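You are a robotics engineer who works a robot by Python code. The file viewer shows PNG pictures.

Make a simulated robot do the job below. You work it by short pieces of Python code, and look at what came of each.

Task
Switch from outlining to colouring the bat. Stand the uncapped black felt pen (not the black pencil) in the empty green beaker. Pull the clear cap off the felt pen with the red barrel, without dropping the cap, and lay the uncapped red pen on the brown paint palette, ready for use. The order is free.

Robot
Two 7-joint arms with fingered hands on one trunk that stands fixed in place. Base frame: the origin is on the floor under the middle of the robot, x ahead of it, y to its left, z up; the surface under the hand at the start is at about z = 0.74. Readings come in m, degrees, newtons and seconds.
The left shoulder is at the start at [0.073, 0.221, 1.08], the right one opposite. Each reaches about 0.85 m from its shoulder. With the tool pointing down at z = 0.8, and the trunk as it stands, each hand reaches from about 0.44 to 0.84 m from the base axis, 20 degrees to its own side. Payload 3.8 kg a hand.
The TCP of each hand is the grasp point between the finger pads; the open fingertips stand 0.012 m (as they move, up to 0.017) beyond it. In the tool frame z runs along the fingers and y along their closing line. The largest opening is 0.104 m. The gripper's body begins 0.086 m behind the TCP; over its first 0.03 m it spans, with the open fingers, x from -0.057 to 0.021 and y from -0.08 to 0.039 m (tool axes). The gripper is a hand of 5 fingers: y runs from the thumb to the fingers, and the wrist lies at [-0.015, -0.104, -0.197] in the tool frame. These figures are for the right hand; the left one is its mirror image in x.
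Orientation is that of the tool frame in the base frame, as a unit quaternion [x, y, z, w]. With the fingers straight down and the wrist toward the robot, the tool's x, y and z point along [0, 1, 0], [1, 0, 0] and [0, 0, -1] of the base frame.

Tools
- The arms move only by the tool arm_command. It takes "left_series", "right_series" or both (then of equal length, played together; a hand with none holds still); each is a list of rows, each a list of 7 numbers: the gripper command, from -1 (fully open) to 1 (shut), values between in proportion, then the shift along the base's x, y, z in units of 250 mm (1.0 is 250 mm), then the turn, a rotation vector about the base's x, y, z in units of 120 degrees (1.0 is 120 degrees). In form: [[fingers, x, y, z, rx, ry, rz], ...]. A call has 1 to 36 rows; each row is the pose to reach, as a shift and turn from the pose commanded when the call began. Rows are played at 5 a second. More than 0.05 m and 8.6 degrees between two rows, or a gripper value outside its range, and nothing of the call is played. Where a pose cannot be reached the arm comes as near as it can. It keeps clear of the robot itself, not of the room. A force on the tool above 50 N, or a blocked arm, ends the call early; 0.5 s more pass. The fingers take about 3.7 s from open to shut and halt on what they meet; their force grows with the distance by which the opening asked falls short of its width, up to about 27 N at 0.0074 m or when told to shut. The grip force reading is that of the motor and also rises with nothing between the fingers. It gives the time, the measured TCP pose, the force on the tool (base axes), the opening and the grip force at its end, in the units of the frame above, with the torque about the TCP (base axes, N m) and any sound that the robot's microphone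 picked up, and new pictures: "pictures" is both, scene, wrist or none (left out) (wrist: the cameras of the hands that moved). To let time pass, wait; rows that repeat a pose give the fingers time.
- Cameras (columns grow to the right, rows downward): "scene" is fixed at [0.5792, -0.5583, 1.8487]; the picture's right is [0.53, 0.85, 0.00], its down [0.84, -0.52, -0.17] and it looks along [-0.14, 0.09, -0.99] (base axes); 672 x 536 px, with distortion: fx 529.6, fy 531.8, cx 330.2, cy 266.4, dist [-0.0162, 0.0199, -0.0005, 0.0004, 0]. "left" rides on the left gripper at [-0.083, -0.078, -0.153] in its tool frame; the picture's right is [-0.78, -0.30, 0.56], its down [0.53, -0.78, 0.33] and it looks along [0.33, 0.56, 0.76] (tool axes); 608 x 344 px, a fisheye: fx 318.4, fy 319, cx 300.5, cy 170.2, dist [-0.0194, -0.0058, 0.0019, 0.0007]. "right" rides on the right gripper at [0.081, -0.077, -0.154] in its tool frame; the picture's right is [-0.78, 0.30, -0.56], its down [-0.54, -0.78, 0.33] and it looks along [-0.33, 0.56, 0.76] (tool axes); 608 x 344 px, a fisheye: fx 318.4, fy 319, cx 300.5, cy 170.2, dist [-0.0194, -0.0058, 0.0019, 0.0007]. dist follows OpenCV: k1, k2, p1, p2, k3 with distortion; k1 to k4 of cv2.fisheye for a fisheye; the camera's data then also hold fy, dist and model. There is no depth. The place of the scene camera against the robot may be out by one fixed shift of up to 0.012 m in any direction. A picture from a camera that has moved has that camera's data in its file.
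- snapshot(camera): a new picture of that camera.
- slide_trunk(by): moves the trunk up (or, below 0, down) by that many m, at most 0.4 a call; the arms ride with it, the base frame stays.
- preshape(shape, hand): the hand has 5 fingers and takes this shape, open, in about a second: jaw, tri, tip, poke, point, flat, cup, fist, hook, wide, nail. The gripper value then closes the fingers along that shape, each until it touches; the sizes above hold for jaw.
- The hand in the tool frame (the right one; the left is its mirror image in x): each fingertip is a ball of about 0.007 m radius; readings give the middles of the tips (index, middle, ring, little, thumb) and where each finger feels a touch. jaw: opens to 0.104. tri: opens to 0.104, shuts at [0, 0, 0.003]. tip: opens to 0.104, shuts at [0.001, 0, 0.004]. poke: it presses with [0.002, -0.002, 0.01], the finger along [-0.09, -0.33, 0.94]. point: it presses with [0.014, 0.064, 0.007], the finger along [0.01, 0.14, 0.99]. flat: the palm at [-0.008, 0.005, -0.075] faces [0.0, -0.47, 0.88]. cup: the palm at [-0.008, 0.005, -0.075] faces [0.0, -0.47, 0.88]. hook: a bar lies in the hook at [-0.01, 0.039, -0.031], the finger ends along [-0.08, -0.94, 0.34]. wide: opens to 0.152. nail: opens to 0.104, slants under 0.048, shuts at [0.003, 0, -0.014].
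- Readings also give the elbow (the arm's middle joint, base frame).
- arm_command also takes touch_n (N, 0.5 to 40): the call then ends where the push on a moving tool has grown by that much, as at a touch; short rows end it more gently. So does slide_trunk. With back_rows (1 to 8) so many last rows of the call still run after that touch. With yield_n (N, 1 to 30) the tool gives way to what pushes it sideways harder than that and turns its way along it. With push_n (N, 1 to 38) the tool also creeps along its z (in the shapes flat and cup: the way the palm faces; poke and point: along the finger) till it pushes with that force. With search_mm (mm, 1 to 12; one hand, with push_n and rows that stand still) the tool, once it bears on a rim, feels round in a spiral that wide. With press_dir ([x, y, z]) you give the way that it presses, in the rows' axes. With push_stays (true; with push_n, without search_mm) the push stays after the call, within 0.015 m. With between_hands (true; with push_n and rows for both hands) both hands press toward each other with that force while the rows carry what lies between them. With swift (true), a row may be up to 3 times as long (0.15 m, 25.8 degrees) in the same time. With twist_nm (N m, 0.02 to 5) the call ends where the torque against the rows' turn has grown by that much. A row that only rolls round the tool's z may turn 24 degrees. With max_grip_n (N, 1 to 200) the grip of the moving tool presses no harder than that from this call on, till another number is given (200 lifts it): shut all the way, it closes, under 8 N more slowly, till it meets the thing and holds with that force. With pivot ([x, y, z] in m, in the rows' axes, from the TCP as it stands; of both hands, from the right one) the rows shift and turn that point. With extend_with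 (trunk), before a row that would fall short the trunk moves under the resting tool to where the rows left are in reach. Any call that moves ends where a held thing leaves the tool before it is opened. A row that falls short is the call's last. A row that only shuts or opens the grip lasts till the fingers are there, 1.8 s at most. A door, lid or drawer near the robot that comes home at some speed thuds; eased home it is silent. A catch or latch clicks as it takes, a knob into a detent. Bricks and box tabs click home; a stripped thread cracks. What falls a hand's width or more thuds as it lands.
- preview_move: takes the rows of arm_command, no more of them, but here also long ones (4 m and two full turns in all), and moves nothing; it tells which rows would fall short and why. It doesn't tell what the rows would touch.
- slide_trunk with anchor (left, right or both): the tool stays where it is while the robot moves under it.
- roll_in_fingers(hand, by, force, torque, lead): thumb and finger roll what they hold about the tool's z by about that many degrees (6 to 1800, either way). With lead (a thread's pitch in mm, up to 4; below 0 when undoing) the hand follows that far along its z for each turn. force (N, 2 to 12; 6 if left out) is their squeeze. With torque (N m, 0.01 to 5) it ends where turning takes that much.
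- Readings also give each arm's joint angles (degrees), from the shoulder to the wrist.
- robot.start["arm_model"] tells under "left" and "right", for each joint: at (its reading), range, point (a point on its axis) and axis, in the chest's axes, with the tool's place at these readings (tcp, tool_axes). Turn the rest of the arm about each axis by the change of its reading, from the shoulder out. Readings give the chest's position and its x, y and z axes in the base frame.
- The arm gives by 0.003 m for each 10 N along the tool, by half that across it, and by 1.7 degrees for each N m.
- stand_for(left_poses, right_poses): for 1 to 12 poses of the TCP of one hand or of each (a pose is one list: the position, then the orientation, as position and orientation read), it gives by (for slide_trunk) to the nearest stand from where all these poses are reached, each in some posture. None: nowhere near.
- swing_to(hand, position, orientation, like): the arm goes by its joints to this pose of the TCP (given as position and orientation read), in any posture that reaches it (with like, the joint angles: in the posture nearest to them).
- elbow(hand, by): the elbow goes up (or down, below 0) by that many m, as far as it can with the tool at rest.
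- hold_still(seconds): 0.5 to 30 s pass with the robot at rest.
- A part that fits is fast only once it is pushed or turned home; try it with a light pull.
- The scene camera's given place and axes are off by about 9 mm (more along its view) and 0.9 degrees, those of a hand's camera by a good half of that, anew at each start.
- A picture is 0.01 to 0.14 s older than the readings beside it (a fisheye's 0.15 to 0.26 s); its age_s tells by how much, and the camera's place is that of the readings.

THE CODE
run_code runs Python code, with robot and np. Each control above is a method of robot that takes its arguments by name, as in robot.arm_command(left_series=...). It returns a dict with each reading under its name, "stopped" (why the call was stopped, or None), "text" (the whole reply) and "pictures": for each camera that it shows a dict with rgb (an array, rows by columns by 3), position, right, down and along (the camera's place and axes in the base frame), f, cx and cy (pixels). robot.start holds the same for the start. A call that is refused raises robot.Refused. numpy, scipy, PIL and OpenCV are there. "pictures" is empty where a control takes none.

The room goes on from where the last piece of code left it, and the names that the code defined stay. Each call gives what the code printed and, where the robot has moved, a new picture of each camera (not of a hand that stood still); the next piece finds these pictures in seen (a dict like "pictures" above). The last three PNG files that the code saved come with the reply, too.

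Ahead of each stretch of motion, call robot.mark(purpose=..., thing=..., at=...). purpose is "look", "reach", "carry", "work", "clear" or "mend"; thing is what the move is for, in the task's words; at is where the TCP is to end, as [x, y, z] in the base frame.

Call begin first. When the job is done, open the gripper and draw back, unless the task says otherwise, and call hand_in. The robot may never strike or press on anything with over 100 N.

Request:
begin()

```text
The code runs in /workdir/runs/start0.
t: 0.0
left_position: [0.519, -0.0434, 1.0615]
left_orientation: [0.707, 0.707, 0.0, 0.001]
left_contact_force: [-0.1, -0.7, -0.3]
left_ft_torque: [0.0, 0.0, 0.01]
left_gripper_width: 0.1037
left_finger_force: 0.0
left_shape: jaw
left_fingertips: [[-0.0062, 0.0574, 0.0029], [0.0105, 0.0589, 0.0044], [0.0278, 0.0595, 0.0002], [0.0428, 0.0567, -0.0184], [-0.0002, -0.0591, 0.0025]]
left_joint angles: [97.4, 7.8, -54.2, 95.9, 46.2, -115.2, 64.0]
left_elbow: [0.366, 0.2387, 1.0672]
right_position: [0.2946, -0.4089, 1.0641]
right_orientation: [0.707, 0.707, 0.001, 0.0]
right_contact_force: [-1.3, 0.7, 0.9]
right_ft_torque: [-0.03, 0.01, -0.01]
right_gripper_width: 0.1035
right_finger_force: 0.0
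right_shape: jaw
right_fingertips: [[0.0066, 0.0567, 0.0031], [-0.0103, 0.0589, 0.0036], [-0.0271, 0.059, -0.0008], [-0.0433, 0.0565, -0.0189], [-0.0001, -0.0596, 0.0023]]
right_joint angles: [-5.8, 62.5, 79.2, 134.4, 93.2, -115.2, 19.1]
right_elbow: [0.0423, -0.4928, 0.9738]
trunk travel left (down, up): [-0.165, 0.291]
chest position: [0.0339, 0.0001, 1.0882]
chest axes: [[0.9755, 0.0002, -0.22], [-0.0002, 1.0, 0.0001], [0.22, -0.0001, 0.9755]]
at 0 s; pictures: scene, right, left
```

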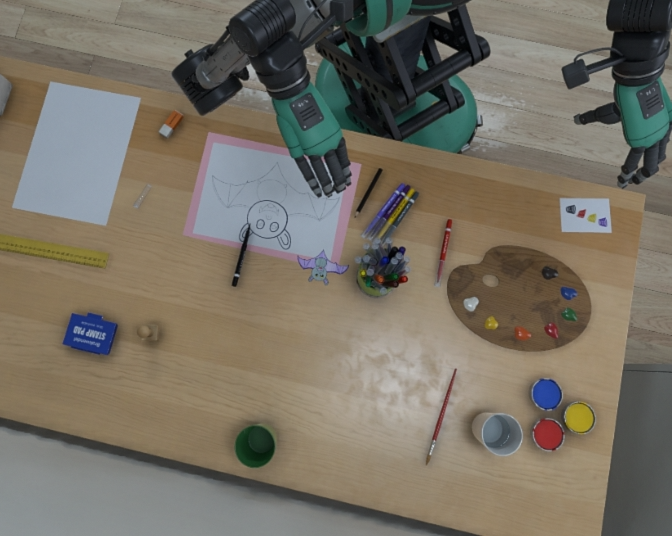

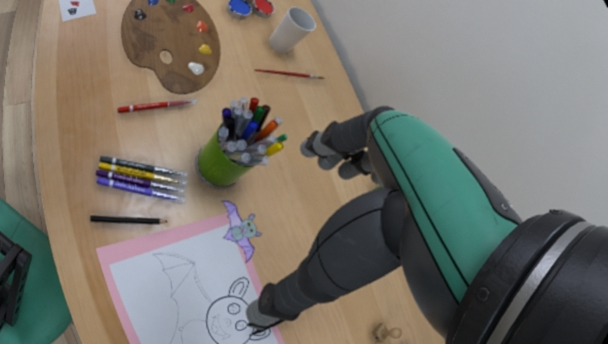

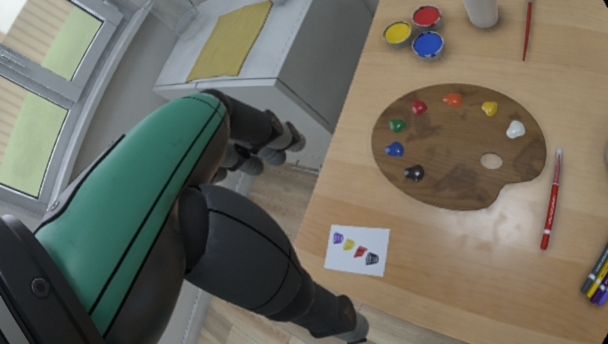

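```python
import numpy as np, cv2
from PIL import Image
S=robot.start
print(S.keys())
for k,v in S['pictures'].items():
    print(k,{a:(b if a!='rgb' else b.shape) for a,b in v.items()})
print(S['arm_model'])
def crop(pic,x0,y0,x1,y1,s,name):
    im=Image.fromarray(pic['rgb'][y0:y1,x0:x1]).resize(((x1-x0)*s,(y1-y0)*s),Image.LANCZOS); im.save(name)
crop(S['pictures']['scene'],340,150,610,370,4,'a.png')
crop(S['pictures']['scene'],120,150,340,490,4,'b.png')
crop(S['pictures']['left'],440,110,608,290,6,'c.png')
```

```text
dict_keys(['stopped', 'text', 't', 'left_position', 'left_orientation', 'left_contact_force', 'left_ft_torque', 'left_gripper_width', 'left_finger_force', 'left_shape', 'left_fingertips', 'left_joint angles', 'left_elbow', 'right_position', 'right_orientation', 'right_contact_force', 'right_ft_torque', 'right_gripper_width', 'right_finger_force', 'right_shape', 'right_fingertips', 'right_joint angles', 'right_elbow', 'trunk travel left (down, up)', 'chest position', 'chest axes', 'pictures', 'arm_model'])
scene {'position': array([ 0.5792, -0.5583,  1.8487]), 'right': array([0.5295, 0.8483, 0.    ]), 'down': array([ 0.8363, -0.5219, -0.1679]), 'along': array([-0.1424,  0.0889, -0.9858]), 'f': 529.6, 'cx': 330.2, 'cy': 266.4, 'fy': 531.8, 'dist': array([-0.0162,  0.0199, -0.0005,  0.0004,  0.    ]), 'model': 'radial', 'age_s': 0.113, 'rgb': (536, 672, 3)}
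right {'position': array([ 0.2169, -0.3302,  1.2176]), 'right': array([ 0.2977, -0.776 ,  0.5561]), 'down': array([-0.7766, -0.5357, -0.3318]), 'along': array([ 0.5553, -0.333 , -0.762 ]), 'f': 318.4, 'cx': 300.5, 'cy': 170.2, 'fy': 319.0, 'dist': array([-0.0194, -0.0058,  0.0019,  0.0007]), 'model': 'fisheye', 'age_s': 0.21, 'rgb': (344, 608, 3)}
left {'position': array([ 0.443 , -0.1252,  1.2164]), 'right': array([-0.2959, -0.7763, -0.5566]), 'down': array([-0.7775,  0.5342, -0.3318]), 'along': array([ 0.5549,  0.3346, -0.7617]), 'f': 318.4, 'cx': 300.5, 'cy': 170.2, 'fy': 319.0, 'dist': array([-0.0194, -0.0058,  0.0019,  0.0007]), 'model': 'fisheye', 'age_s': 0.258, 'rgb': (344, 608, 3)}
{'left': {'at': [97.35, 7.76, -54.22, 95.87, 46.16, -115.17, 63.99], 'range': [[-66.0, 170.0], [-23.0, 147.0], [-147.0, 147.0], [2.0, 144.0], [-164.0, 164.0], [-115.0, 115.0], [-172.0, 172.0]], 'point': [[0.0397, 0.1522, 0.0002], [0.0397, 0.2212, 0.0002], [0.1258, 0.2331, 0.0113], [0.3276, 0.2369, 0.0549], [0.3496, 0.1531, 0.121], [0.3347, -0.0284, 0.2499], [0.3766, -0.0283, 0.2143]], 'axis': [[0.0, -1.0, 0.0001], [-0.1282, 0.0001, 0.9917], [-0.9827, -0.135, -0.1271], [0.1823, -0.5794, -0.7944], [0.0671, 0.8134, -0.5778], [-0.5812, -0.4389, -0.6853], [-0.7625, -0.0003, 0.6469]], 'slides': [False, False, False, False, False, False, False], 'tcp': [0.4799, -0.0433, 0.0804], 'tool_axes': [[-0.0005, 1.0, -0.0001], [0.9756, 0.0005, 0.2196], [0.2196, 0.0, -0.9756]]}, 'right': {'at': [-5.81, 62.49, 79.2, 134.39, 93.19, -115.17, 19.1], 'range': [[-66.0, 170.0], [-23.0, 147.0], [-147.0, 147.0], [2.0, 144.0], [-164.0, 164.0], [-115.0, 115.0], [-172.0, 172.0]], 'point': [[0.0397, -0.152, 0.0002], [0.0397, -0.221, 0.0002], [0.0356, -0.2987, -0.04], [0.0342, -0.4934, -0.1088], [0.0629, -0.4904, -0.0037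], [0.1139, -0.4243, 0.2031], [0.1558, -0.4243, 0.1676]], 'axis': [[0.0, -1.0, 0.0001], [-0.9949, 0.0, 0.101], [-0.0467, -0.887, -0.4594], [-0.9605, -0.0865, 0.2645], [0.2287, 0.2964, 0.9273], [0.2118, -0.9449, 0.2498], [0.7627, 0.0, -0.6467]], 'slides': [False, False, False, False, False, False, False], 'tcp': [0.2591, -0.4094, 0.0337], 'tool_axes': [[-0.0002, 1.0, -0.0003], [0.9755, 0.0003, 0.2199], [0.2199, -0.0002, -0.9755]]}}
at 0 s; pictures: a.png, b.png, c.png
```

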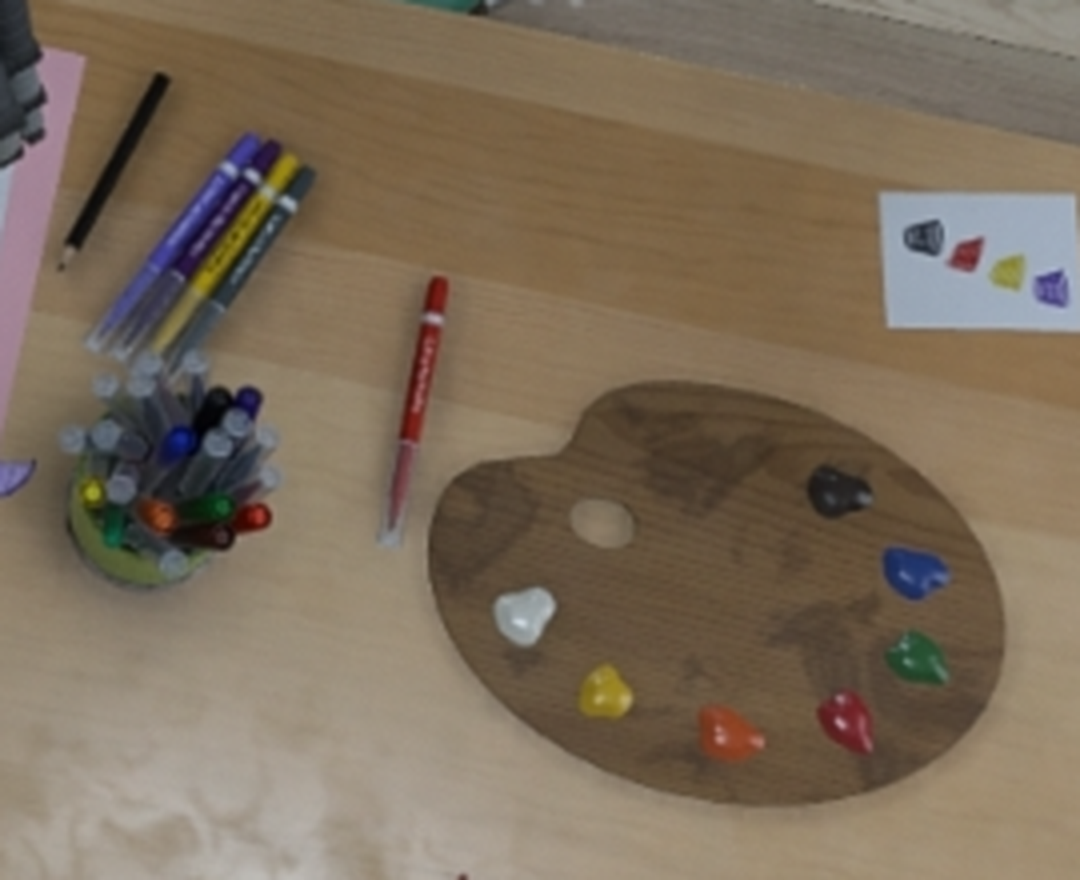

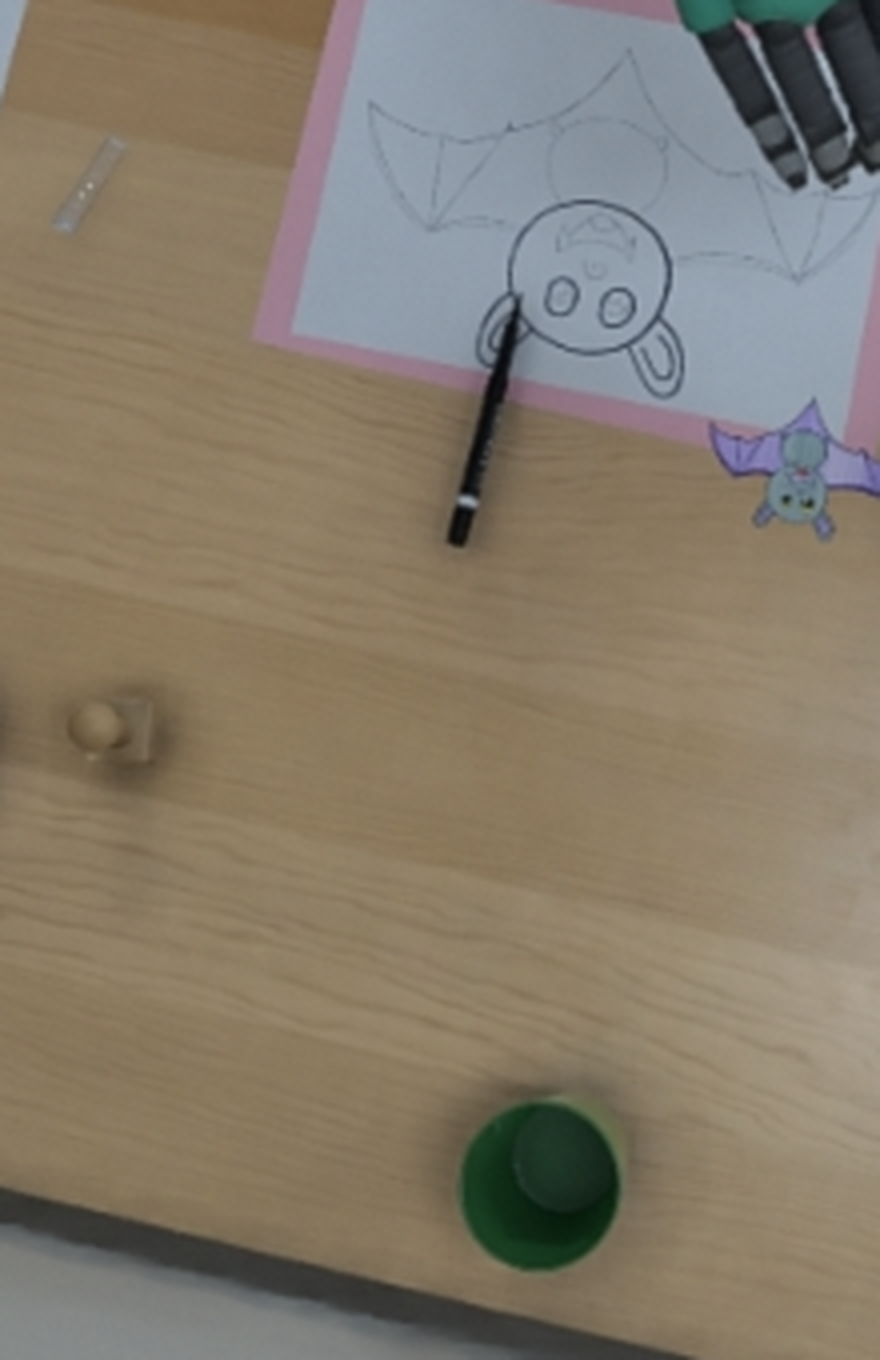

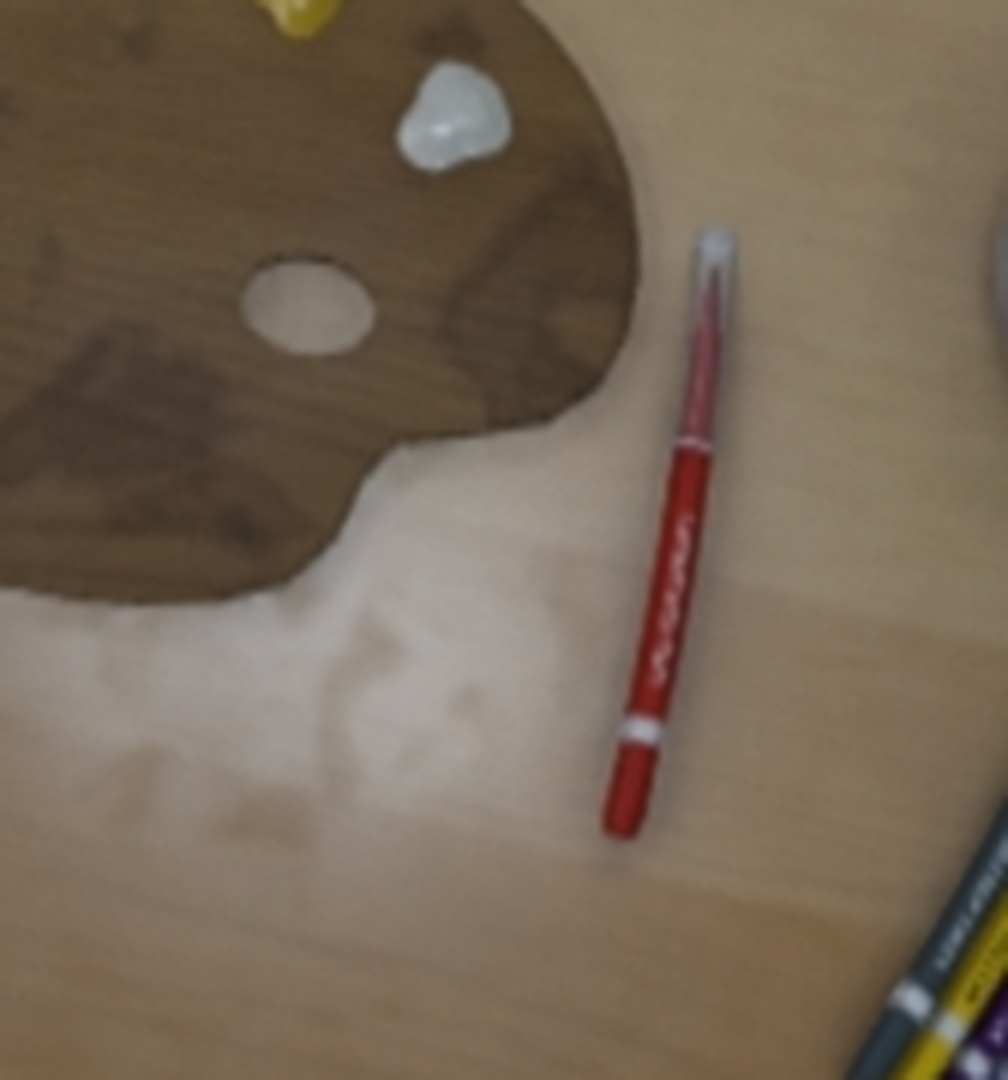

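```python
from scipy.spatial.transform import Rotation as Rot, Slerp
np.set_printoptions(precision=4,suppress=True,linewidth=160)
def K(p): return np.array([[p['f'],0,p['cx']],[0,p['fy'],p['cy']],[0,0,1.]])
def Rc(p): return np.stack([p['right'],p['down'],p['along']],1)
def ray(p,u,v):
    pt=np.array([[[u,v]]],float)
    if p['model']=='fisheye': n=cv2.fisheye.undistortPoints(pt,K(p),np.array(p['dist']))[0,0]
    else: n=cv2.undistortPoints(pt,K(p),np.array(p['dist']))[0,0]
    d=Rc(p)@np.array([n[0],n[1],1.]); return np.array(p['position']),d/np.linalg.norm(d)
def onz(p,u,v,z):
    o,d=ray(p,u,v); return o+d*(z-o[2])/d[2]
def proj(p,X):
    X=np.atleast_2d(X).astype(float); c=(X-p['position'])@Rc(p)
    if p['model']=='fisheye': uv,_=cv2.fisheye.projectPoints(c.reshape(-1,1,3),np.zeros(3),np.zeros(3),K(p),np.array(p['dist']))
    else: uv,_=cv2.projectPoints(c.reshape(-1,1,3),np.zeros(3),np.zeros(3),K(p),np.array(p['dist']))
    return uv.reshape(-1,2)
def tri(obs):
    A=np.zeros((3,3));b=np.zeros(3);rs=[]
    for p,u,v in obs:
        o,d=ray(p,u,v);M=np.eye(3)-np.outer(d,d);A+=M;b+=M@o;rs.append((o,M))
    X=np.linalg.solve(A,b); return X,[float(np.linalg.norm(M@(X-o))) for o,M in rs]
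P0=S['pictures'];sc,pl,pr=P0['scene'],P0['left'],P0['right']
crop(pr,80,0,340,240,4,'a.png'); crop(pl,310,0,608,290,4,'b.png'); crop(pr,80,180,340,344,4,'c.png')
def s4(x,y,x0,y0,s=4): return (x0+(x+.5)/s-.5,y0+(y+.5)/s-.5)
print('red butt',tri([(sc,*s4(439,277,340,150)),(pl,*s4(620,838,440,110,6))]))
print('red cap end',tri([(sc,*s4(390,546,340,150)),(pl,*s4(716,230,440,110,6))]))
print('red ring',tri([(sc,*s4(432,319,340,150)),(pl,*s4(642,729,440,110,6))]))
print('red cap start',tri([(sc,*s4(409,443,340,150)),(pl,*s4(693,442,440,110,6))]))
print('hole',tri([(sc,*s4(603,522,340,150)),(pl,*s4(308,305,440,110,6))]))
for n,(x,y) in dict(btip=(519,293),bbutt=(456,546),bring=(467,501),beakbot=(565,1160)).items(): print(n,onz(sc,*s4(x,y,120,150),0.745))
```

```text
red butt (array([ 0.4581, -0.2036,  0.7866]), [0.014217662006616895, 0.014217662006616793])
red cap end (array([ 0.5594, -0.3037,  0.7768]), [0.015989785272196414, 0.015989785272196362])
red ring (array([ 0.4748, -0.2195,  0.7861]), [0.014011617479012198, 0.01401161747901226])
red cap start (array([ 0.5214, -0.2659,  0.7814]), [0.014969513969949643, 0.014969513969949848])
hole (array([ 0.6081, -0.2045,  0.7677]), [0.01647283759938706, 0.01647283759938687])
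btip [ 0.248  -0.5559  0.745 ]
bbutt [ 0.3478 -0.6532  0.745 ]
bring [ 0.3303 -0.6363  0.745 ]
beakbot [ 0.6441 -0.7628  0.745 ]
at 0 s; pictures: a.png, b.png, c.png
```

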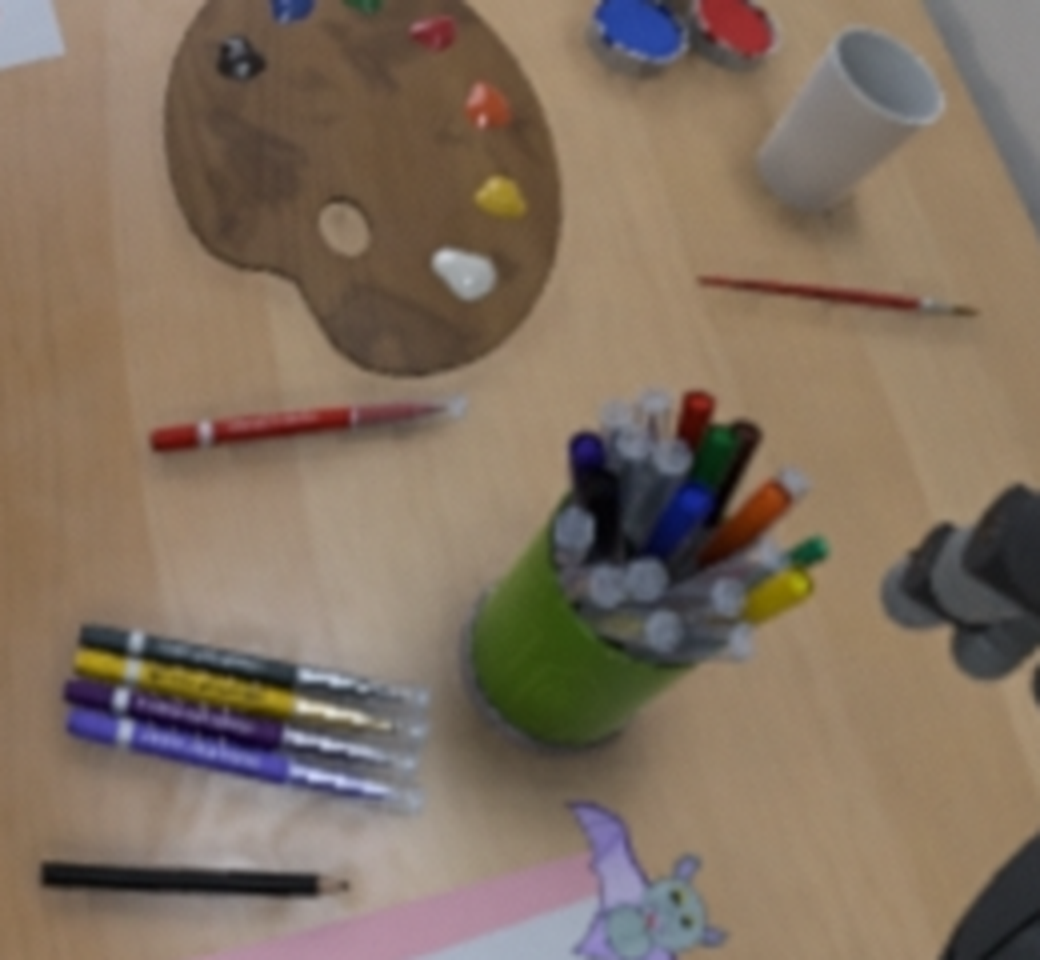

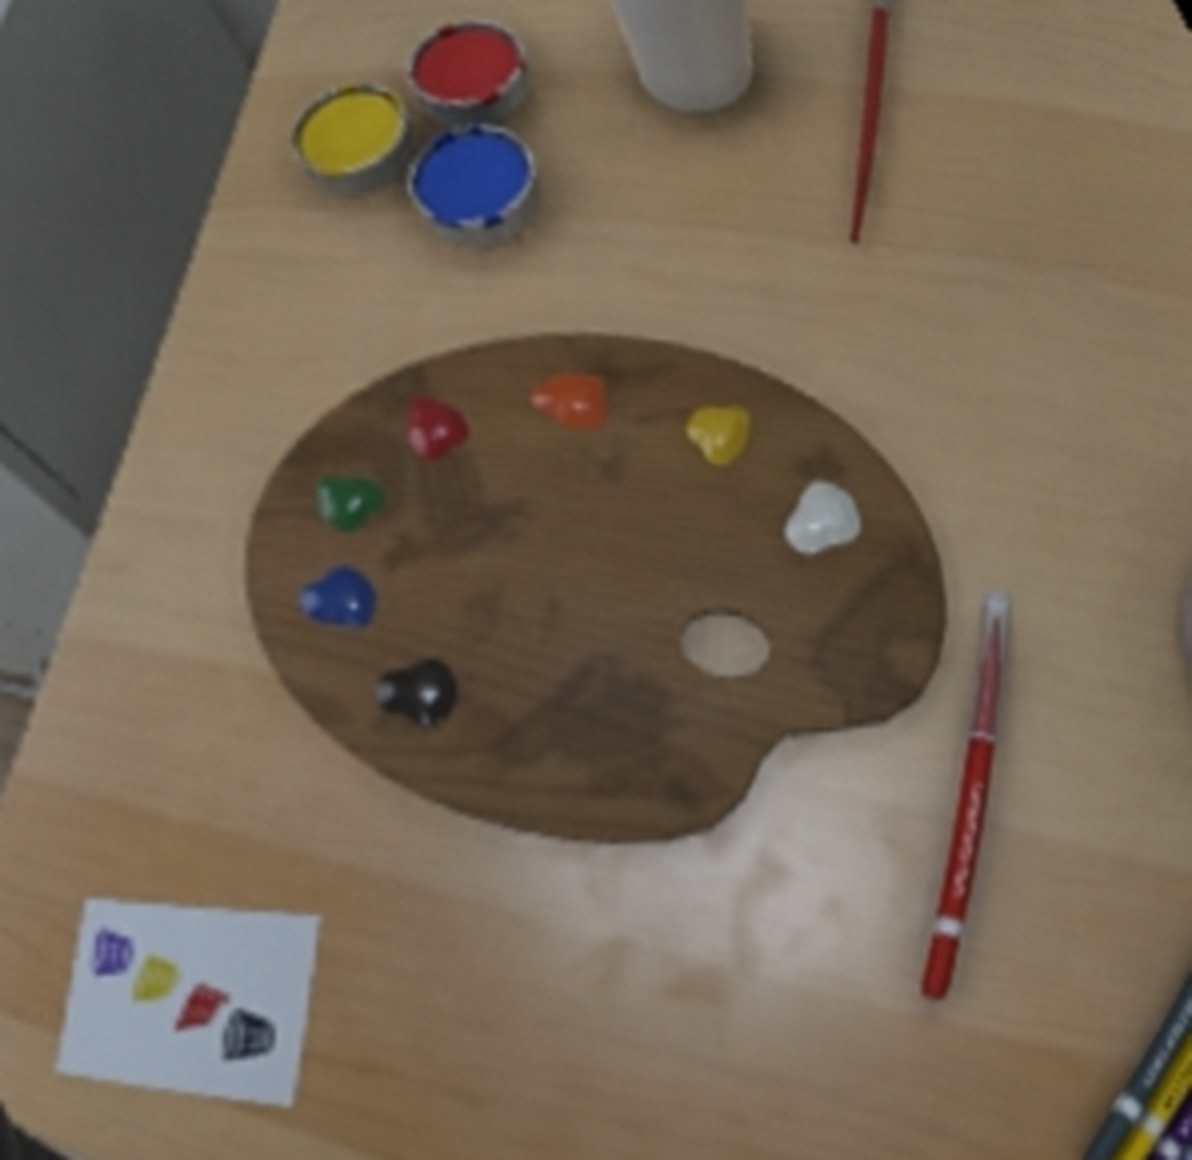

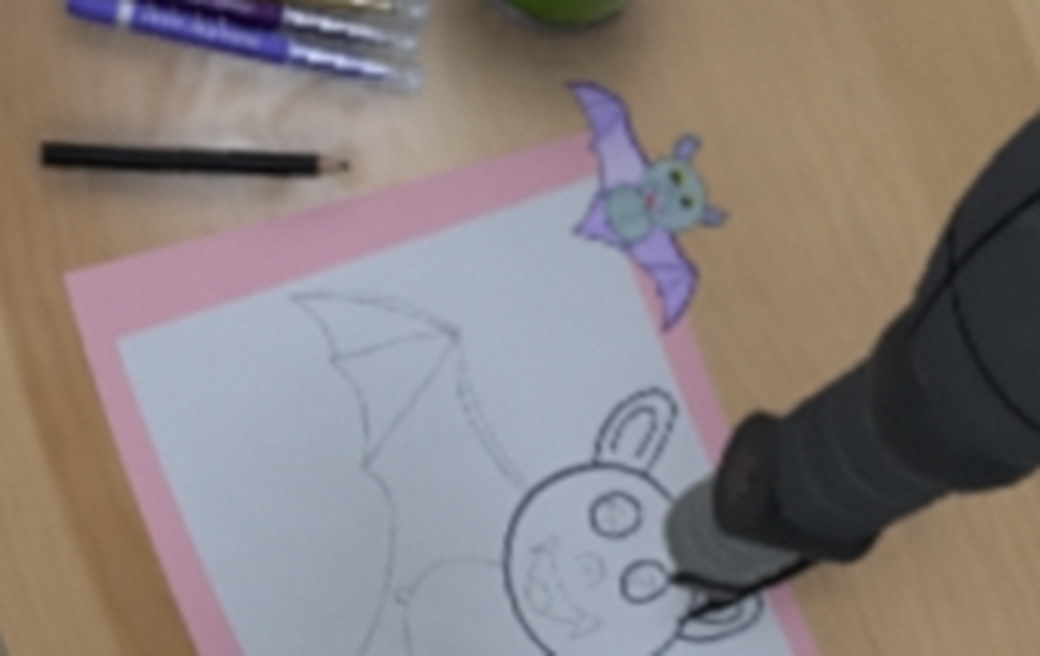

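```python
def pose(r,h): return np.array(r[h+'_position']),Rot.from_quat(r[h+'_orientation'])
def tips(r,h):
    p,R=pose(r,h); return p+R.apply(np.array(r[h+'_fingertips']))
def cropm(pic,x0,y0,x1,y1,s,name,pts=None,col=(255,0,0),gain=1.0):
    a=np.clip(pic['rgb'][y0:y1,x0:x1].astype(float)*gain,0,255).astype(np.uint8)
    im=np.array(Image.fromarray(a).resize(((x1-x0)*s,(y1-y0)*s),Image.LANCZOS)).copy()
    if pts is not None:
        for u,v in proj(pic,pts):
            cv2.circle(im,(int(round((u-x0+.5)*s-.5)),int(round((v-y0+.5)*s-.5))),3,col,-1)
    Image.fromarray(im).save(name)
cropm(sc,200,120,380,300,6,'a.png',tips(S,'right'),gain=1.3)
cropm(sc,552,80,672,240,6,'b.png',tips(S,'left'),gain=1.3)
cropm(pr,220,100,420,344,4,'c.png',tips(S,'right'),gain=1.3)
```

```text
at 0 s; pictures: a.png, b.png, c.png
```

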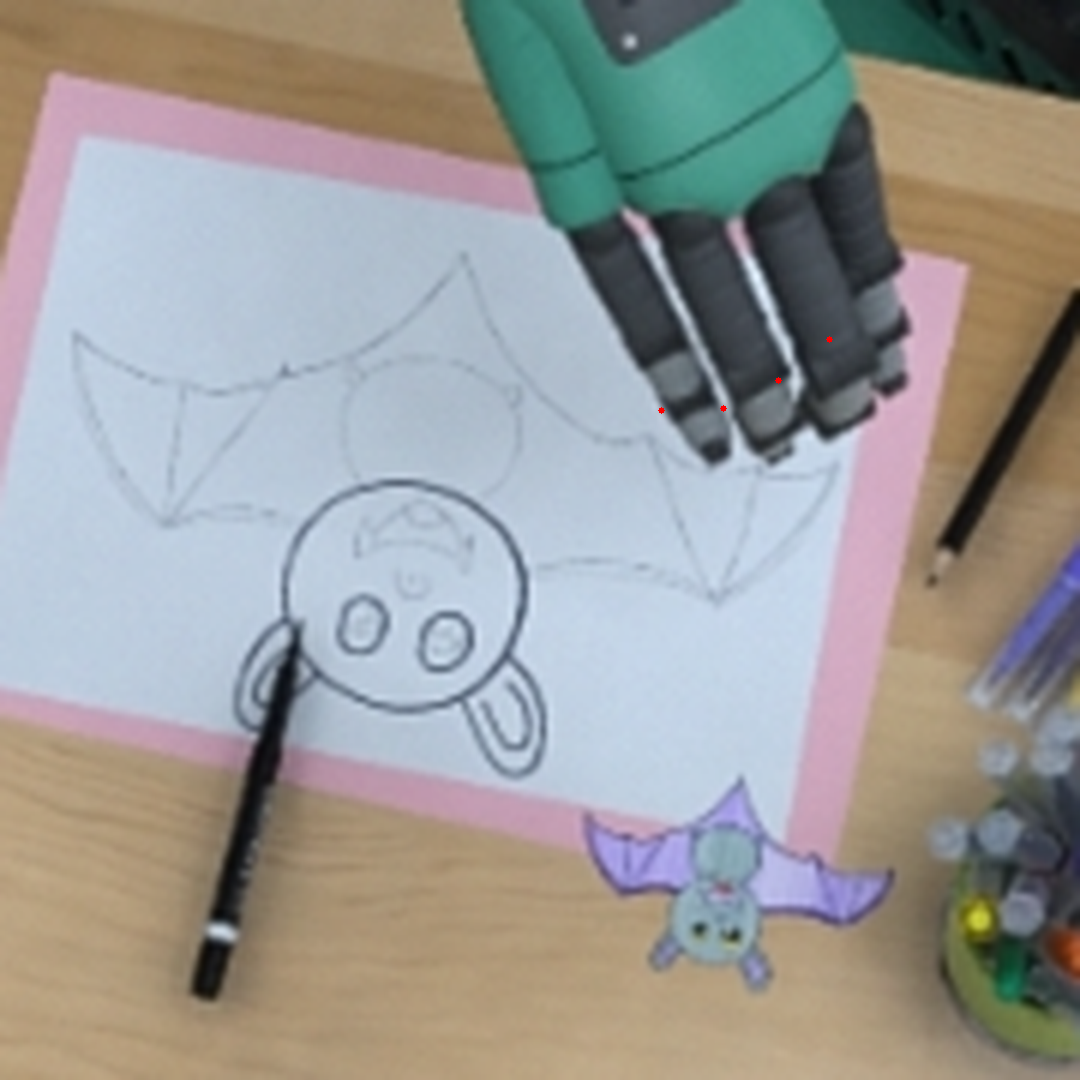

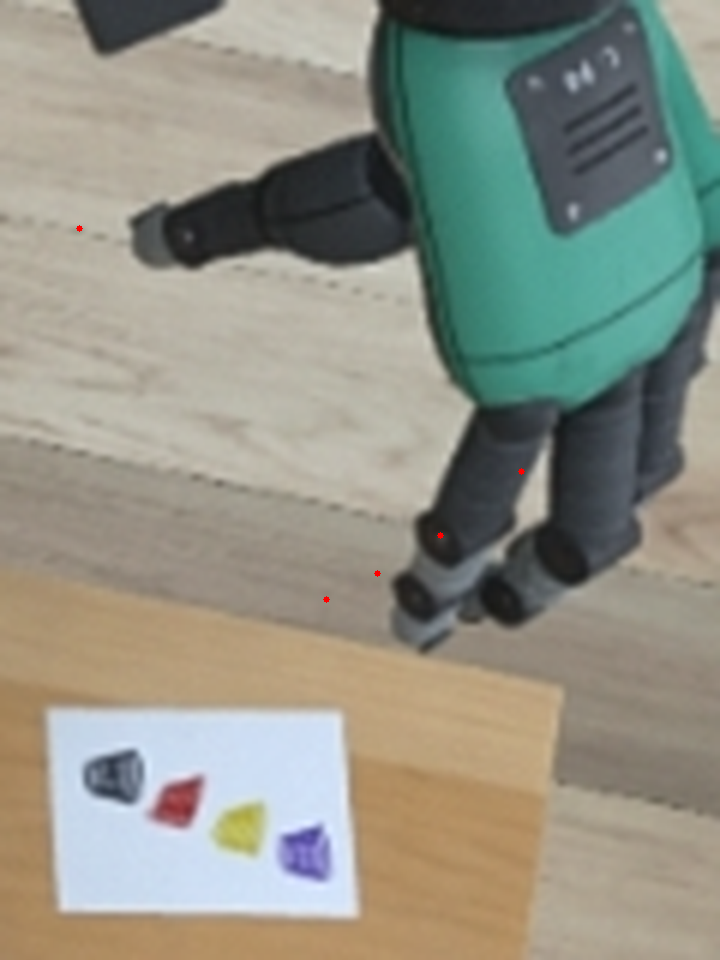

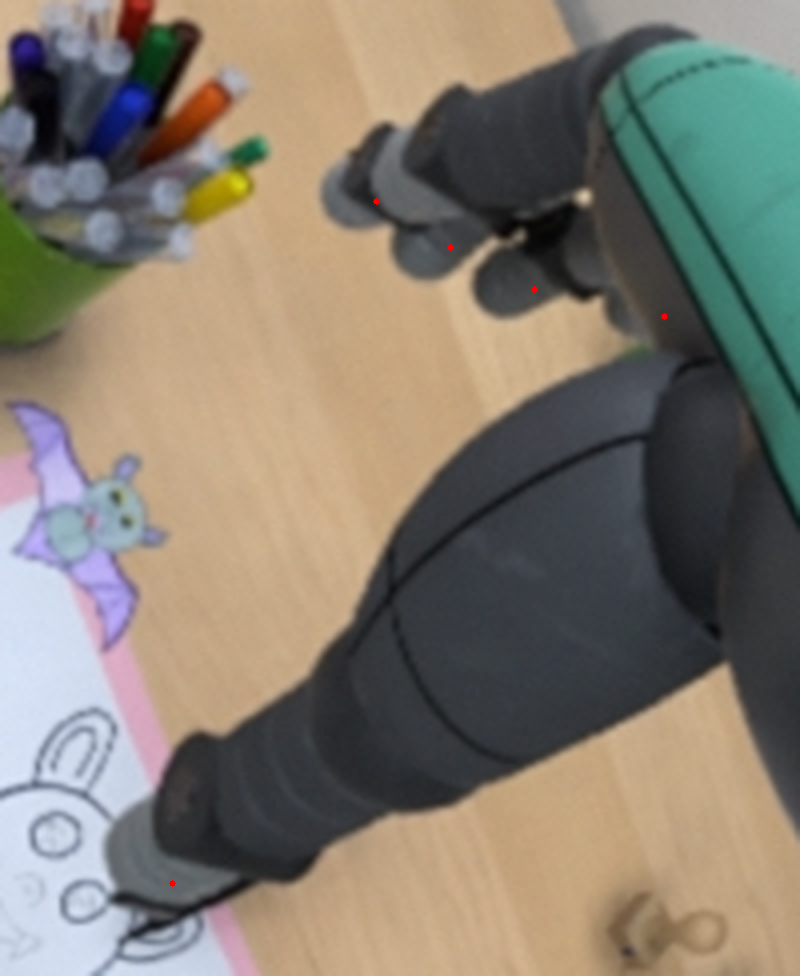

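```python
cropm(pl,200,100,400,344,4,'c.png',tips(S,'left'),gain=1.4)
cropm(sc,220,410,300,490,10,'a.png',None,gain=1.6)
```

```text
at 0 s; pictures: c.png, a.png
```

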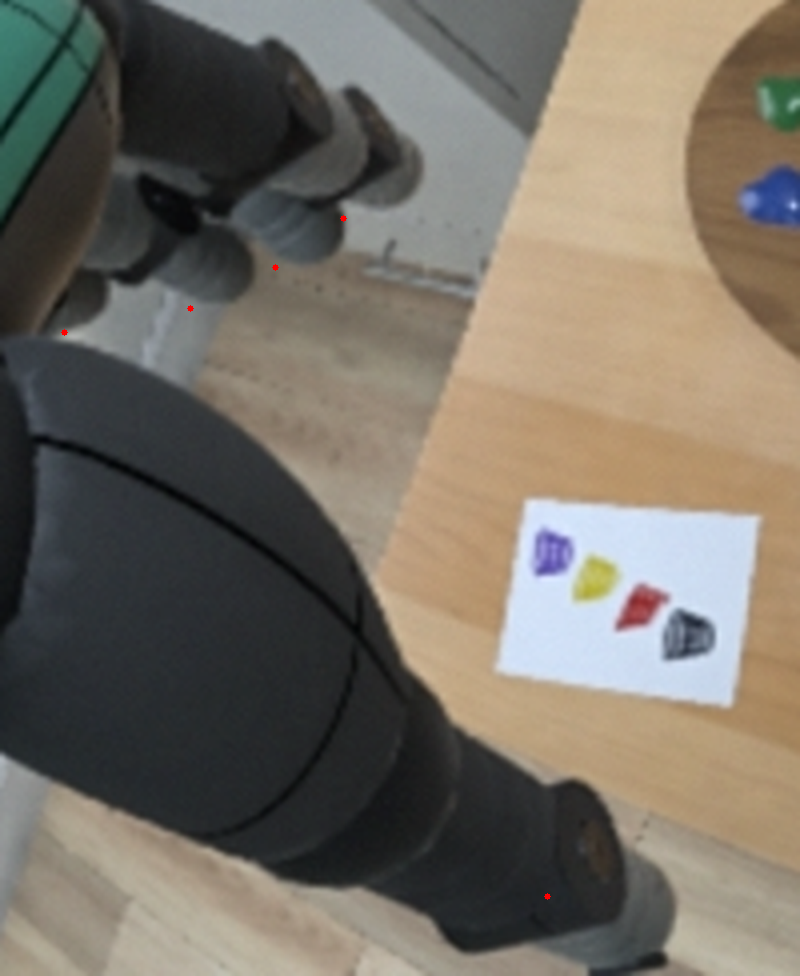

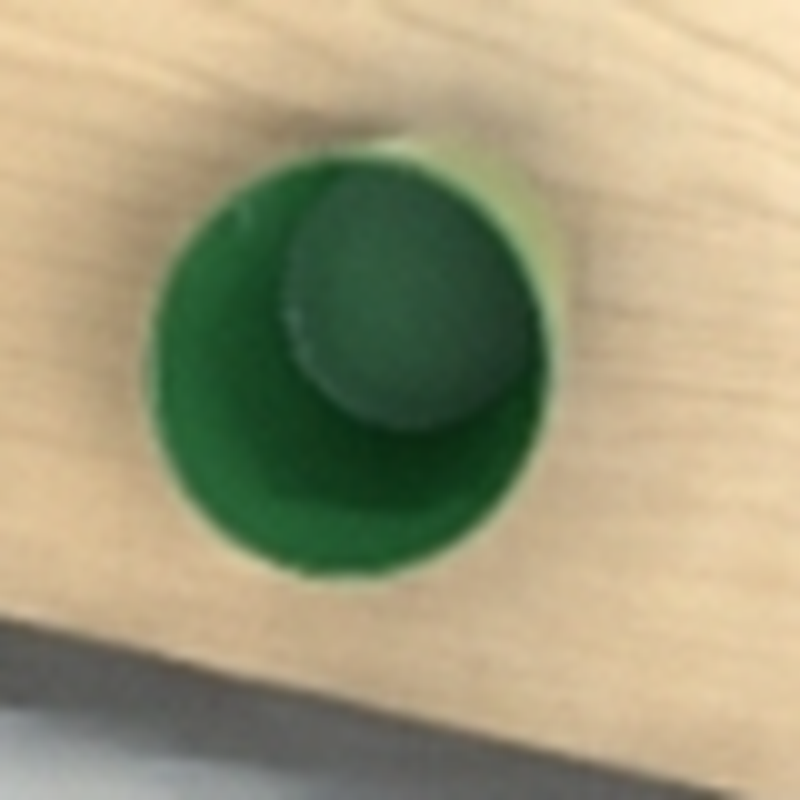

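```python
from scipy.optimize import least_squares
for k in P0: P0[k]['cam']=k
A=lambda x,y:(sc,*s4(x,y,340,150)); A6=lambda x,y:(sc,*s4(x,y,200,120,6)); A7=lambda x,y:(sc,*s4(x,y,552,80,6))
B=lambda x,y:(pr,*s4(x,y,80,0)); B2=lambda x,y:(pr,*s4(x,y,80,180)); C=lambda x,y:(pl,*s4(x,y,310,0))
# name: (height above table or None, obs)
F={'hole':(0.003,[A(603,522),B(344,227),C(725,644)]),
'white':(0.007,[A(525,615),B(465,273),C(823,518)]),
'yellow':(0.007,[A(606,693),B(500,197),C(719,433)]),
'orange':(0.007,[A(729,733),B(487,105),C(575,401)]),
'redb':(0.007,[A(847,720),B(434,33),C(436,428)]),
'blackb':(0.007,[A(838,492),B(240,59),C(420,692)]),
'rbutt':(0.005,[A(439,277),B(151,441),C(934,997)]),
'rring':(0.007,[A(432,319),B(206,433),C(947,927)]),
'rcap0':(0.007,[A(409,443),B(355,416),C(982,736)]),
'rcap1':(0.005,[A(390,546),B(467,405),C(997,593)]),
'brush':(0.003,[A(463,874),B(697,281),C(855,243)]),
'pbutt':(0.004,[A(163,73),B(41,874)]),
'ptip':(0.004,[A6(930,586),B(351,886)]),
'card1':(0,[A7(59,912),B(65,52),C(321,916)]),
'card2':(0,[A7(47,708),C(293,1106)]),
'card3':(0,[A7(342,711),C(57,1071)]),
'card4':(0,[A7(359,917),C(87,899)]),
'pink':(0,[A6(969,265),B2(65,273)]),
'bw1':(0,[A6(893,870),B2(570,84)]),
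'bw2':(0,[A6(586,814),B2(666,331)]),
'bt':(0,[A6(742,778),B2(574,233)]),
'eye1':(0,[A6(446,642),B2(615,515)]),
'eye2':(0,[A6(363,625),B2(645,580)]),
'wing':(0,[A6(717,602),B2(459,332)]),
}
tr,tl=tips(S,'right'),tips(S,'left')
KN=[(tr[0],(pr,*s4(355,193,220,100)),4),(tr[1],(pr,*s4(428,245,220,100)),4),(tr[2],(pr,*s4(508,283,220,100)),4),(tr[4],(pr,*s4(157,855,220,100)),6),
(tl[0],(pl,*s4(388,171,200,100)),4),(tl[1],(pl,*s4(308,229,200,100)),4),(tl[2],(pl,*s4(218,267,200,100)),4),(tl[4],(pl,*s4(625,910,200,100)),6),
(tl[4],A7(154,240),1.5),(tl[0],A7(420,620),1.5)]
CAL={k:np.zeros(6) for k in ['scene','left','right']}
def cor(p,cal=None):
    c=(cal or CAL)[p['cam']]; R=Rc(p); q=dict(p); q['position']=np.array(p['position'])+R@c[:3]
    R2=R@Rot.from_rotvec(c[3:]).as_matrix(); q['right'],q['down'],q['along']=R2.T; return q
def bundle(F,KN,zt=(0.74,0.005)):
    names=list(F)
    x0=np.concatenate([CAL['scene'],CAL['left'],CAL['right'],[zt[0]]]+[onz(cor(F[n][1][-1][0]),*F[n][1][-1][1:],0.745) for n in names])
    def res(x):
        cal={'scene':x[:6],'left':x[6:12],'right':x[12:18]}
        r=[x[:3]/np.array([.008,.008,.011]),x[3:6]/np.radians(.7),x[6:9]/.004,x[9:12]/np.radians(.45),x[12:15]/.004,x[15:18]/np.radians(.45),[(x[18]-zt[0])/zt[1]]]
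        cache={}
        def cc(p):
            if id(p) not in cache: cache[id(p)]=cor(p,cal)
            return cache[id(p)]
        for i,n in enumerate(names):
            X=x[19+3*i:22+3*i]
            if F[n][0] is not None: r.append([(X[2]-x[18]-F[n][0])/(.002 if F[n][0] else .0006)])
            for p,u,v in F[n][1]: r.append((proj(cc(p),X)[0]-[u,v])/.6)
        for X,(p,u,v),s in KN: r.append((proj(cc(p),X)[0]-[u,v])/s)
        return np.concatenate(r)
    o=least_squares(res,x0,x_scale=0.01); x=o.x
    cov=np.linalg.inv(o.jac.T@o.jac); sd=np.sqrt(np.diag(cov))
    CAL.update({'scene':x[:6],'left':x[6:12],'right':x[12:18]})
    print('cost',o.cost,len(o.fun),'table',x[18],sd[18])
    for k in CAL: print(k,CAL[k][:3],np.degrees(CAL[k][3:]))
    print('known res',o.fun[-2*len(KN):])
    return {n:x[19+3*i:22+3*i] for i,n in enumerate(names)},{n:sd[19+3*i:22+3*i] for i,n in enumerate(names)},x[18]
X,SD,ZT=bundle(F,KN)
for n in X: print(n,X[n],SD[n])
c=cor(sc)
for n,(x,y) in dict(btip=(300,620),bbutt=(204,998),bring=(221,932)).items(): print(n,onz(c,*s4(x,y,200,120,6),ZT+.005))
print('beaker bottom',onz(c,*s4(415,290,220,410,10),ZT+.004))
for h in (.08,.1,.11,.12,.14): print(h,onz(c,*s4(350,365,220,410,10),ZT+h),np.linalg.norm(onz(c,*s4(145,365,220,410,10),ZT+h)-onz(c,*s4(558,365,220,410,10),ZT+h)))
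print('pot',onz(c,*s4(140,515,340,150),ZT),tri([(c,*s4(255,517,340,150)),(cor(pr),*s4(698,402,80,0))]),tri([(c,*s4(92,492,340,150)),(cor(pr),*s4(798,583,80,0))]))
```

```text
cost 19.829382572677442 183 table 0.7436924120256189 0.003299077237624268
scene [-0.0085 -0.0028  0.0201] [ 0.337  -0.2004 -0.1172]
left [-0.0048  0.0047  0.0123] [-0.3292 -0.6492 -0.3756]
right [ 0.0023  0.0016 -0.0075] [0.0893 0.3684 0.2329]
known res [-0.1623  0.2378 -0.1907 -0.2856 -0.0702 -0.124  -0.0464 -0.1233 -0.2282  0.4589  0.1869  0.0785  0.1451  0.4073 -0.8359 -0.3857  0.6023 -0.0855 -0.6508
 -0.1717]
hole [ 0.6043 -0.1984  0.7469] [0.0023 0.0016 0.0036]
white [ 0.622  -0.2605  0.7495] [0.0024 0.0017 0.0035]
yellow [ 0.6767 -0.248   0.7498] [0.0026 0.0017 0.0036]
orange [ 0.7261 -0.2071  0.7508] [0.0029 0.0019 0.0036]
redb [ 0.753  -0.1519  0.7501] [0.003  0.002  0.0036]
blackb [ 0.6555 -0.0872  0.7496] [0.0025 0.002  0.0036]
rbutt [ 0.4521 -0.1985  0.7497] [0.0018 0.0015 0.0035]
rring [ 0.4695 -0.2148  0.7506] [0.0018 0.0015 0.0035]
rcap0 [ 0.5177 -0.2626  0.7512] [0.002  0.0015 0.0035]
rcap1 [ 0.5569 -0.3007  0.7501] [0.0022 0.0016 0.0035]
brush [ 0.7136 -0.3593  0.7462] [0.003  0.002  0.0036]
pbutt [ 0.2817 -0.2608  0.7484] [0.0018 0.0018 0.0038]
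ptip [ 0.3434 -0.3657  0.7475] [0.0019 0.0018 0.0037]
card1 [ 0.5992 -0.0111  0.7437] [0.0022 0.0022 0.0034]
card2 [0.5367 0.029  0.7437] [0.002  0.0024 0.0034]
card3 [0.5935 0.1178 0.7437] [0.0023 0.0031 0.0034]
card4 [0.6563 0.0776 0.7437] [0.0026 0.0029 0.0034]
pink [ 0.2502 -0.2896  0.7437] [0.002  0.0019 0.0034]
bw1 [ 0.4224 -0.43    0.7438] [0.0022 0.002  0.0033]
bw2 [ 0.3488 -0.5104  0.7437] [0.0023 0.0025 0.0033]
bt [ 0.3668 -0.4578  0.7438] [0.0022 0.0022 0.0033]
eye1 [ 0.2696 -0.5196  0.7436] [0.0024 0.0026 0.0033]
eye2 [ 0.2493 -0.5414  0.7436] [0.0025 0.0028 0.0033]
wing [ 0.3081 -0.432   0.7437] [0.0021 0.0021 0.0033]
btip [ 0.2376 -0.5599  0.7487]
bbutt [ 0.3352 -0.6552  0.7487]
bring [ 0.3185 -0.6388  0.7487]
beaker bottom [ 0.6248 -0.7606  0.7477]
0.08 [ 0.626  -0.7634  0.8237] 0.07542972716907968
0.1 [ 0.6248 -0.7594  0.8437] 0.07392958234824581
0.11 [ 0.6243 -0.7574  0.8537] 0.0731795099378289
0.12 [ 0.6237 -0.7554  0.8637] 0.07242943752741199
0.14 [ 0.6226 -0.7514  0.8837] 0.07092929270657812
pot [ 0.4749 -0.3992  0.7437] (array([ 0.5158, -0.376 ,  0.8863]), [0.0011403033170688977, 0.0011403033170686951]) (array([ 0.4682, -0.4344,  0.8953]), [0.0001646165475497759, 0.00016461654754971555])
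at 0 s; pictures: none, as the robot has not moved
```

```python
AM=S['arm_model']; last=S
def fk(h,q,r=None):
    r=r or last; m=AM[h]; R=np.eye(3); t=np.zeros(3); pts=[]
    for i in range(7):
        p=np.array(m['point'][i]); a=np.array(m['axis'][i]); a=a/np.linalg.norm(a)
        pts.append(R@p+t)
        Ri=Rot.from_rotvec(a*np.radians(q[i]-m['at'][i])).as_matrix()
        t=R@(p-Ri@p)+t; R=R@Ri
    C=np.array(r['chest axes']).T; c=np.array(r['chest position'])
    return c+C@(R@np.array(m['tcp'])+t), Rot.from_matrix(C@R@np.array(m['tool_axes']).T), np.array(pts)@C.T+c
def ik(h,p,R,q0,w=0.0002):
    rg=np.array(AM[h]['range']); q0=np.clip(np.array(q0,float),rg[:,0]+.5,rg[:,1]-.5)
    def f(q):
        a,b,_=fk(h,q); return np.concatenate([(a-p)*10,(b*R.inv()).as_rotvec()*2,(q-q0)*w])
    o=least_squares(f,q0,bounds=(rg[:,0],rg[:,1]),x_scale=30)
    return o.x,np.linalg.norm(o.fun[:3])/10,np.degrees(np.linalg.norm(o.fun[3:6])/2)
R0=Rot.from_matrix(np.array([[0,1,0],[1,0,0],[0,0,-1.]]).T)
def ori(psi,ay=0,ax=0):
    # psi: heading of tool y; ax: roll about (level) tool x; ay: then tilt about tool y
    return Rot.from_euler('z',psi,degrees=True)*R0*Rot.from_euler('x',ax,degrees=True)*Rot.from_euler('y',ay,degrees=True)
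for e in (2,10,20,30,40):
    q=list(AM['right']['at']); q[3]=e; pts=fk('right',q)[2]; print(e,np.linalg.norm(pts[5]-pts[1]))
def test(h,p,R,q0=None):
    q,e,ea=ik(h,np.array(p),R,last[h+'_joint angles'] if q0 is None else q0)
    pts=fk(h,q)[2]
    sf=robot.stand_for(**{h+'_poses':[list(map(float,p))+list(map(float,R.as_quat()))]})
    print(h,np.round(q),round(e,4),round(ea,1),'elbow',pts[3],'wrist',pts[5],'by',sf.get('by'))
    return q
print(ori(46,-30).as_matrix())
q=test('right',[.278,-.599,.752],ori(46,-30))
for psi in (0,15,30):
  for ay in (40,50,60): print(psi,ay,end=' '); test('right',[.625,-.76,.85],ori(psi-110,ay),q)
print('left on barrel')
for psi,ay in ((46,0),(46,-15),(46,-30),(-134,0),(-134,15),(-134,30)): print(psi,ay,end=' '); test('left',[.485,-.23,.752],ori(psi,ay))
print('right on barrel')
for psi,ay in ((46,0),(46,-25),(-134,0),(-134,25)): print(psi,ay,end=' '); test('right',[.485,-.23,.752],ori(psi,ay))
print('palette')
for h,psi in (('left',0),('left',-30),('left',-60),('right',0),('right',45),('right',90)): print(psi,end=' '); test(h,[.66,-.16,.757],ori(psi))
```

```text
2 0.6208051933495062
10 0.6226734664705937
20 0.6207575825593313
30 0.6141334527057338
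40 0.6028518854727203
[[-0.623   0.6947  0.3597]
 [ 0.6016  0.7193 -0.3473]
 [-0.5     0.     -0.866 ]]
right [ -19.   23.   67.  105.   80.  -83. -101.] 0.0 0.0 elbow [-0.053  -0.3616  0.8549] wrist [ 0.1439 -0.6145  0.9302] by 0.0
0 40 right [ 70.  36.  21.  34. -29. -53.  91.] 0.0001 0.0 elbow [ 0.2817 -0.3996  0.9773] wrist [ 0.5307 -0.6146  0.9914] by -0.1
0 50 right [ 63.  28.  38.  46. -36. -44.  89.] 0.0001 0.0 elbow [ 0.2795 -0.3731  0.9376] wrist [ 0.5096 -0.607   0.9653] by -0.1
0 60 right [ 74.  15.  73.  51. -51. -23.  68.] 0.0001 0.0 elbow [ 0.3178 -0.3229  0.9545] wrist [ 0.493  -0.601   0.9357] by -0.1
15 40 right [ 68.  34.  36.  38. -19. -47.  62.] 0.0001 0.0 elbow [ 0.2761 -0.4004  0.9676] wrist [ 0.4963 -0.644   0.9914] by -0.1
15 50 right [ 68.  26.  57.  47. -22. -39.  48.] 0.0 0.0 elbow [ 0.2894 -0.3698  0.9494] wrist [ 0.474  -0.642   0.9653] by -0.1
15 60 right [ 80.  19.  87.  50. -17. -29.  15.] 0.0 0.0 elbow [ 0.3197 -0.3443  0.9802] wrist [ 0.4565 -0.6405  0.9356] by -0.1
30 40 right [ 71.  41.  36.  29.   1. -44.  36.] 0.0001 0.0 elbow [ 0.264  -0.4248  0.9906] wrist [ 0.4707 -0.6811  0.9914] by -0.1
30 50 right [ 67.  37.  50.  36.   7. -42.  27.] 0.0 0.0 elbow [ 0.2628 -0.4132  0.9657] wrist [ 0.4486 -0.6851  0.9653] by -0.1
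30 60 right [ 65.  34.  59.  37.  18. -39.  17.] 0.0 0.0 elbow [ 0.2611 -0.4068  0.9529] wrist [ 0.4313 -0.6881  0.9356] by -0.1
left on barrel
46 0 left [  81.  -23.  -90.   58.   38. -100.  124.] 0.0257 8.2 elbow [0.312  0.0801 0.9855] wrist [ 0.3878 -0.239   0.9557] by None
46 -15 left [ 77. -23. -90.  61.  27. -99. 133.] 0.0076 2.4 elbow [0.3042 0.0801 0.9677] wrist [ 0.3626 -0.2428  0.9396] by None
46 -30 left [ 65. -19. -85.  69.   5. -98. 138.] 0.0 0.0 elbow [0.2862 0.0984 0.9203] wrist [ 0.3322 -0.2277  0.9153] by -0.1
-134 0 left [ 88. -23. -89.  26. 115. -75. -92.] 0.0112 3.5 elbow [0.321  0.0801 1.0128] wrist [ 0.5502 -0.1485  0.9522] by None
-134 15 left [ 69. -17. -54.  47.  71. -78. -91.] 0.0 0.0 elbow [0.3079 0.1124 0.9422] wrist [ 0.5313 -0.1295  0.9464] by -0.1
-134 30 left [ 62.  -5. -60.  67.  72. -66. -92.] 0.0 0.0 elbow [0.3014 0.1689 0.9035] wrist [ 0.496  -0.0955  0.9304] by -0.1
right on barrel
46 0 right [ 17.  35.  -2. 115.  56. -80. -27.] 0.0 0.0 elbow [ 0.12   -0.3886  0.8435] wrist [ 0.4232 -0.3155  0.9492] by 0.0
46 -25 right [  8.  41.  -9. 128.  30. -66. -22.] 0.0 0.0 elbow [ 0.0822 -0.4087  0.8544] wrist [ 0.3623 -0.2566  0.937 ] by 0.0
-134 0 right [  35.  -23.    9.   91.  -64. -115.  106.] 0.0339 11.3 elbow [ 0.203  -0.1111  0.8407] wrist [ 0.5184 -0.1501  0.9267] by 0.0
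-134 25 right [  27.  -23.   -3.   96.  -70. -115.  123.] 0.0022 1.0 elbow [ 0.1697 -0.1052  0.828 ] wrist [ 0.4846 -0.0886  0.9225] by 0.0
palette
0 left [ 87. -23. -86.  25.  42. -59.  60.] 0.0006 0.1 elbow [0.3208 0.0801 1.0116] wrist [ 0.5549 -0.1442  0.9542] by -0.1
-30 left [ 80. -14. -67.  36.  42. -52.  20.] 0.0 0.0 elbow [0.3325 0.1237 0.9844] wrist [ 0.577  -0.0948  0.9543] by -0.1
-60 left [ 85. -23. -45.  11.  59. -50. -38.] 0.0037 1.0 elbow [0.328  0.0897 1.0196] wrist [ 0.6141 -0.0594  0.9538] by -0.1
0 right [-66. 147.  52.  85.  62. -39.  73.] 0.0024 0.5 elbow [ 0.3289 -0.3602  1.1124] wrist [ 0.5531 -0.1777  0.9547] by 0.0
45 right [-66. 147.  47.  72. 136. -25. -33.] 0.0017 0.3 elbow [ 0.3284 -0.3615  1.1103] wrist [ 0.5941 -0.245   0.9546] by -0.1
90 right [ 76.   5.  -3.  27.  42. -93. -92.] 0.0001 0.0 elbow [ 0.3469 -0.2443  0.9776] wrist [ 0.6747 -0.2644  0.9542] by -0.1
at 0 s; pictures: scene
```

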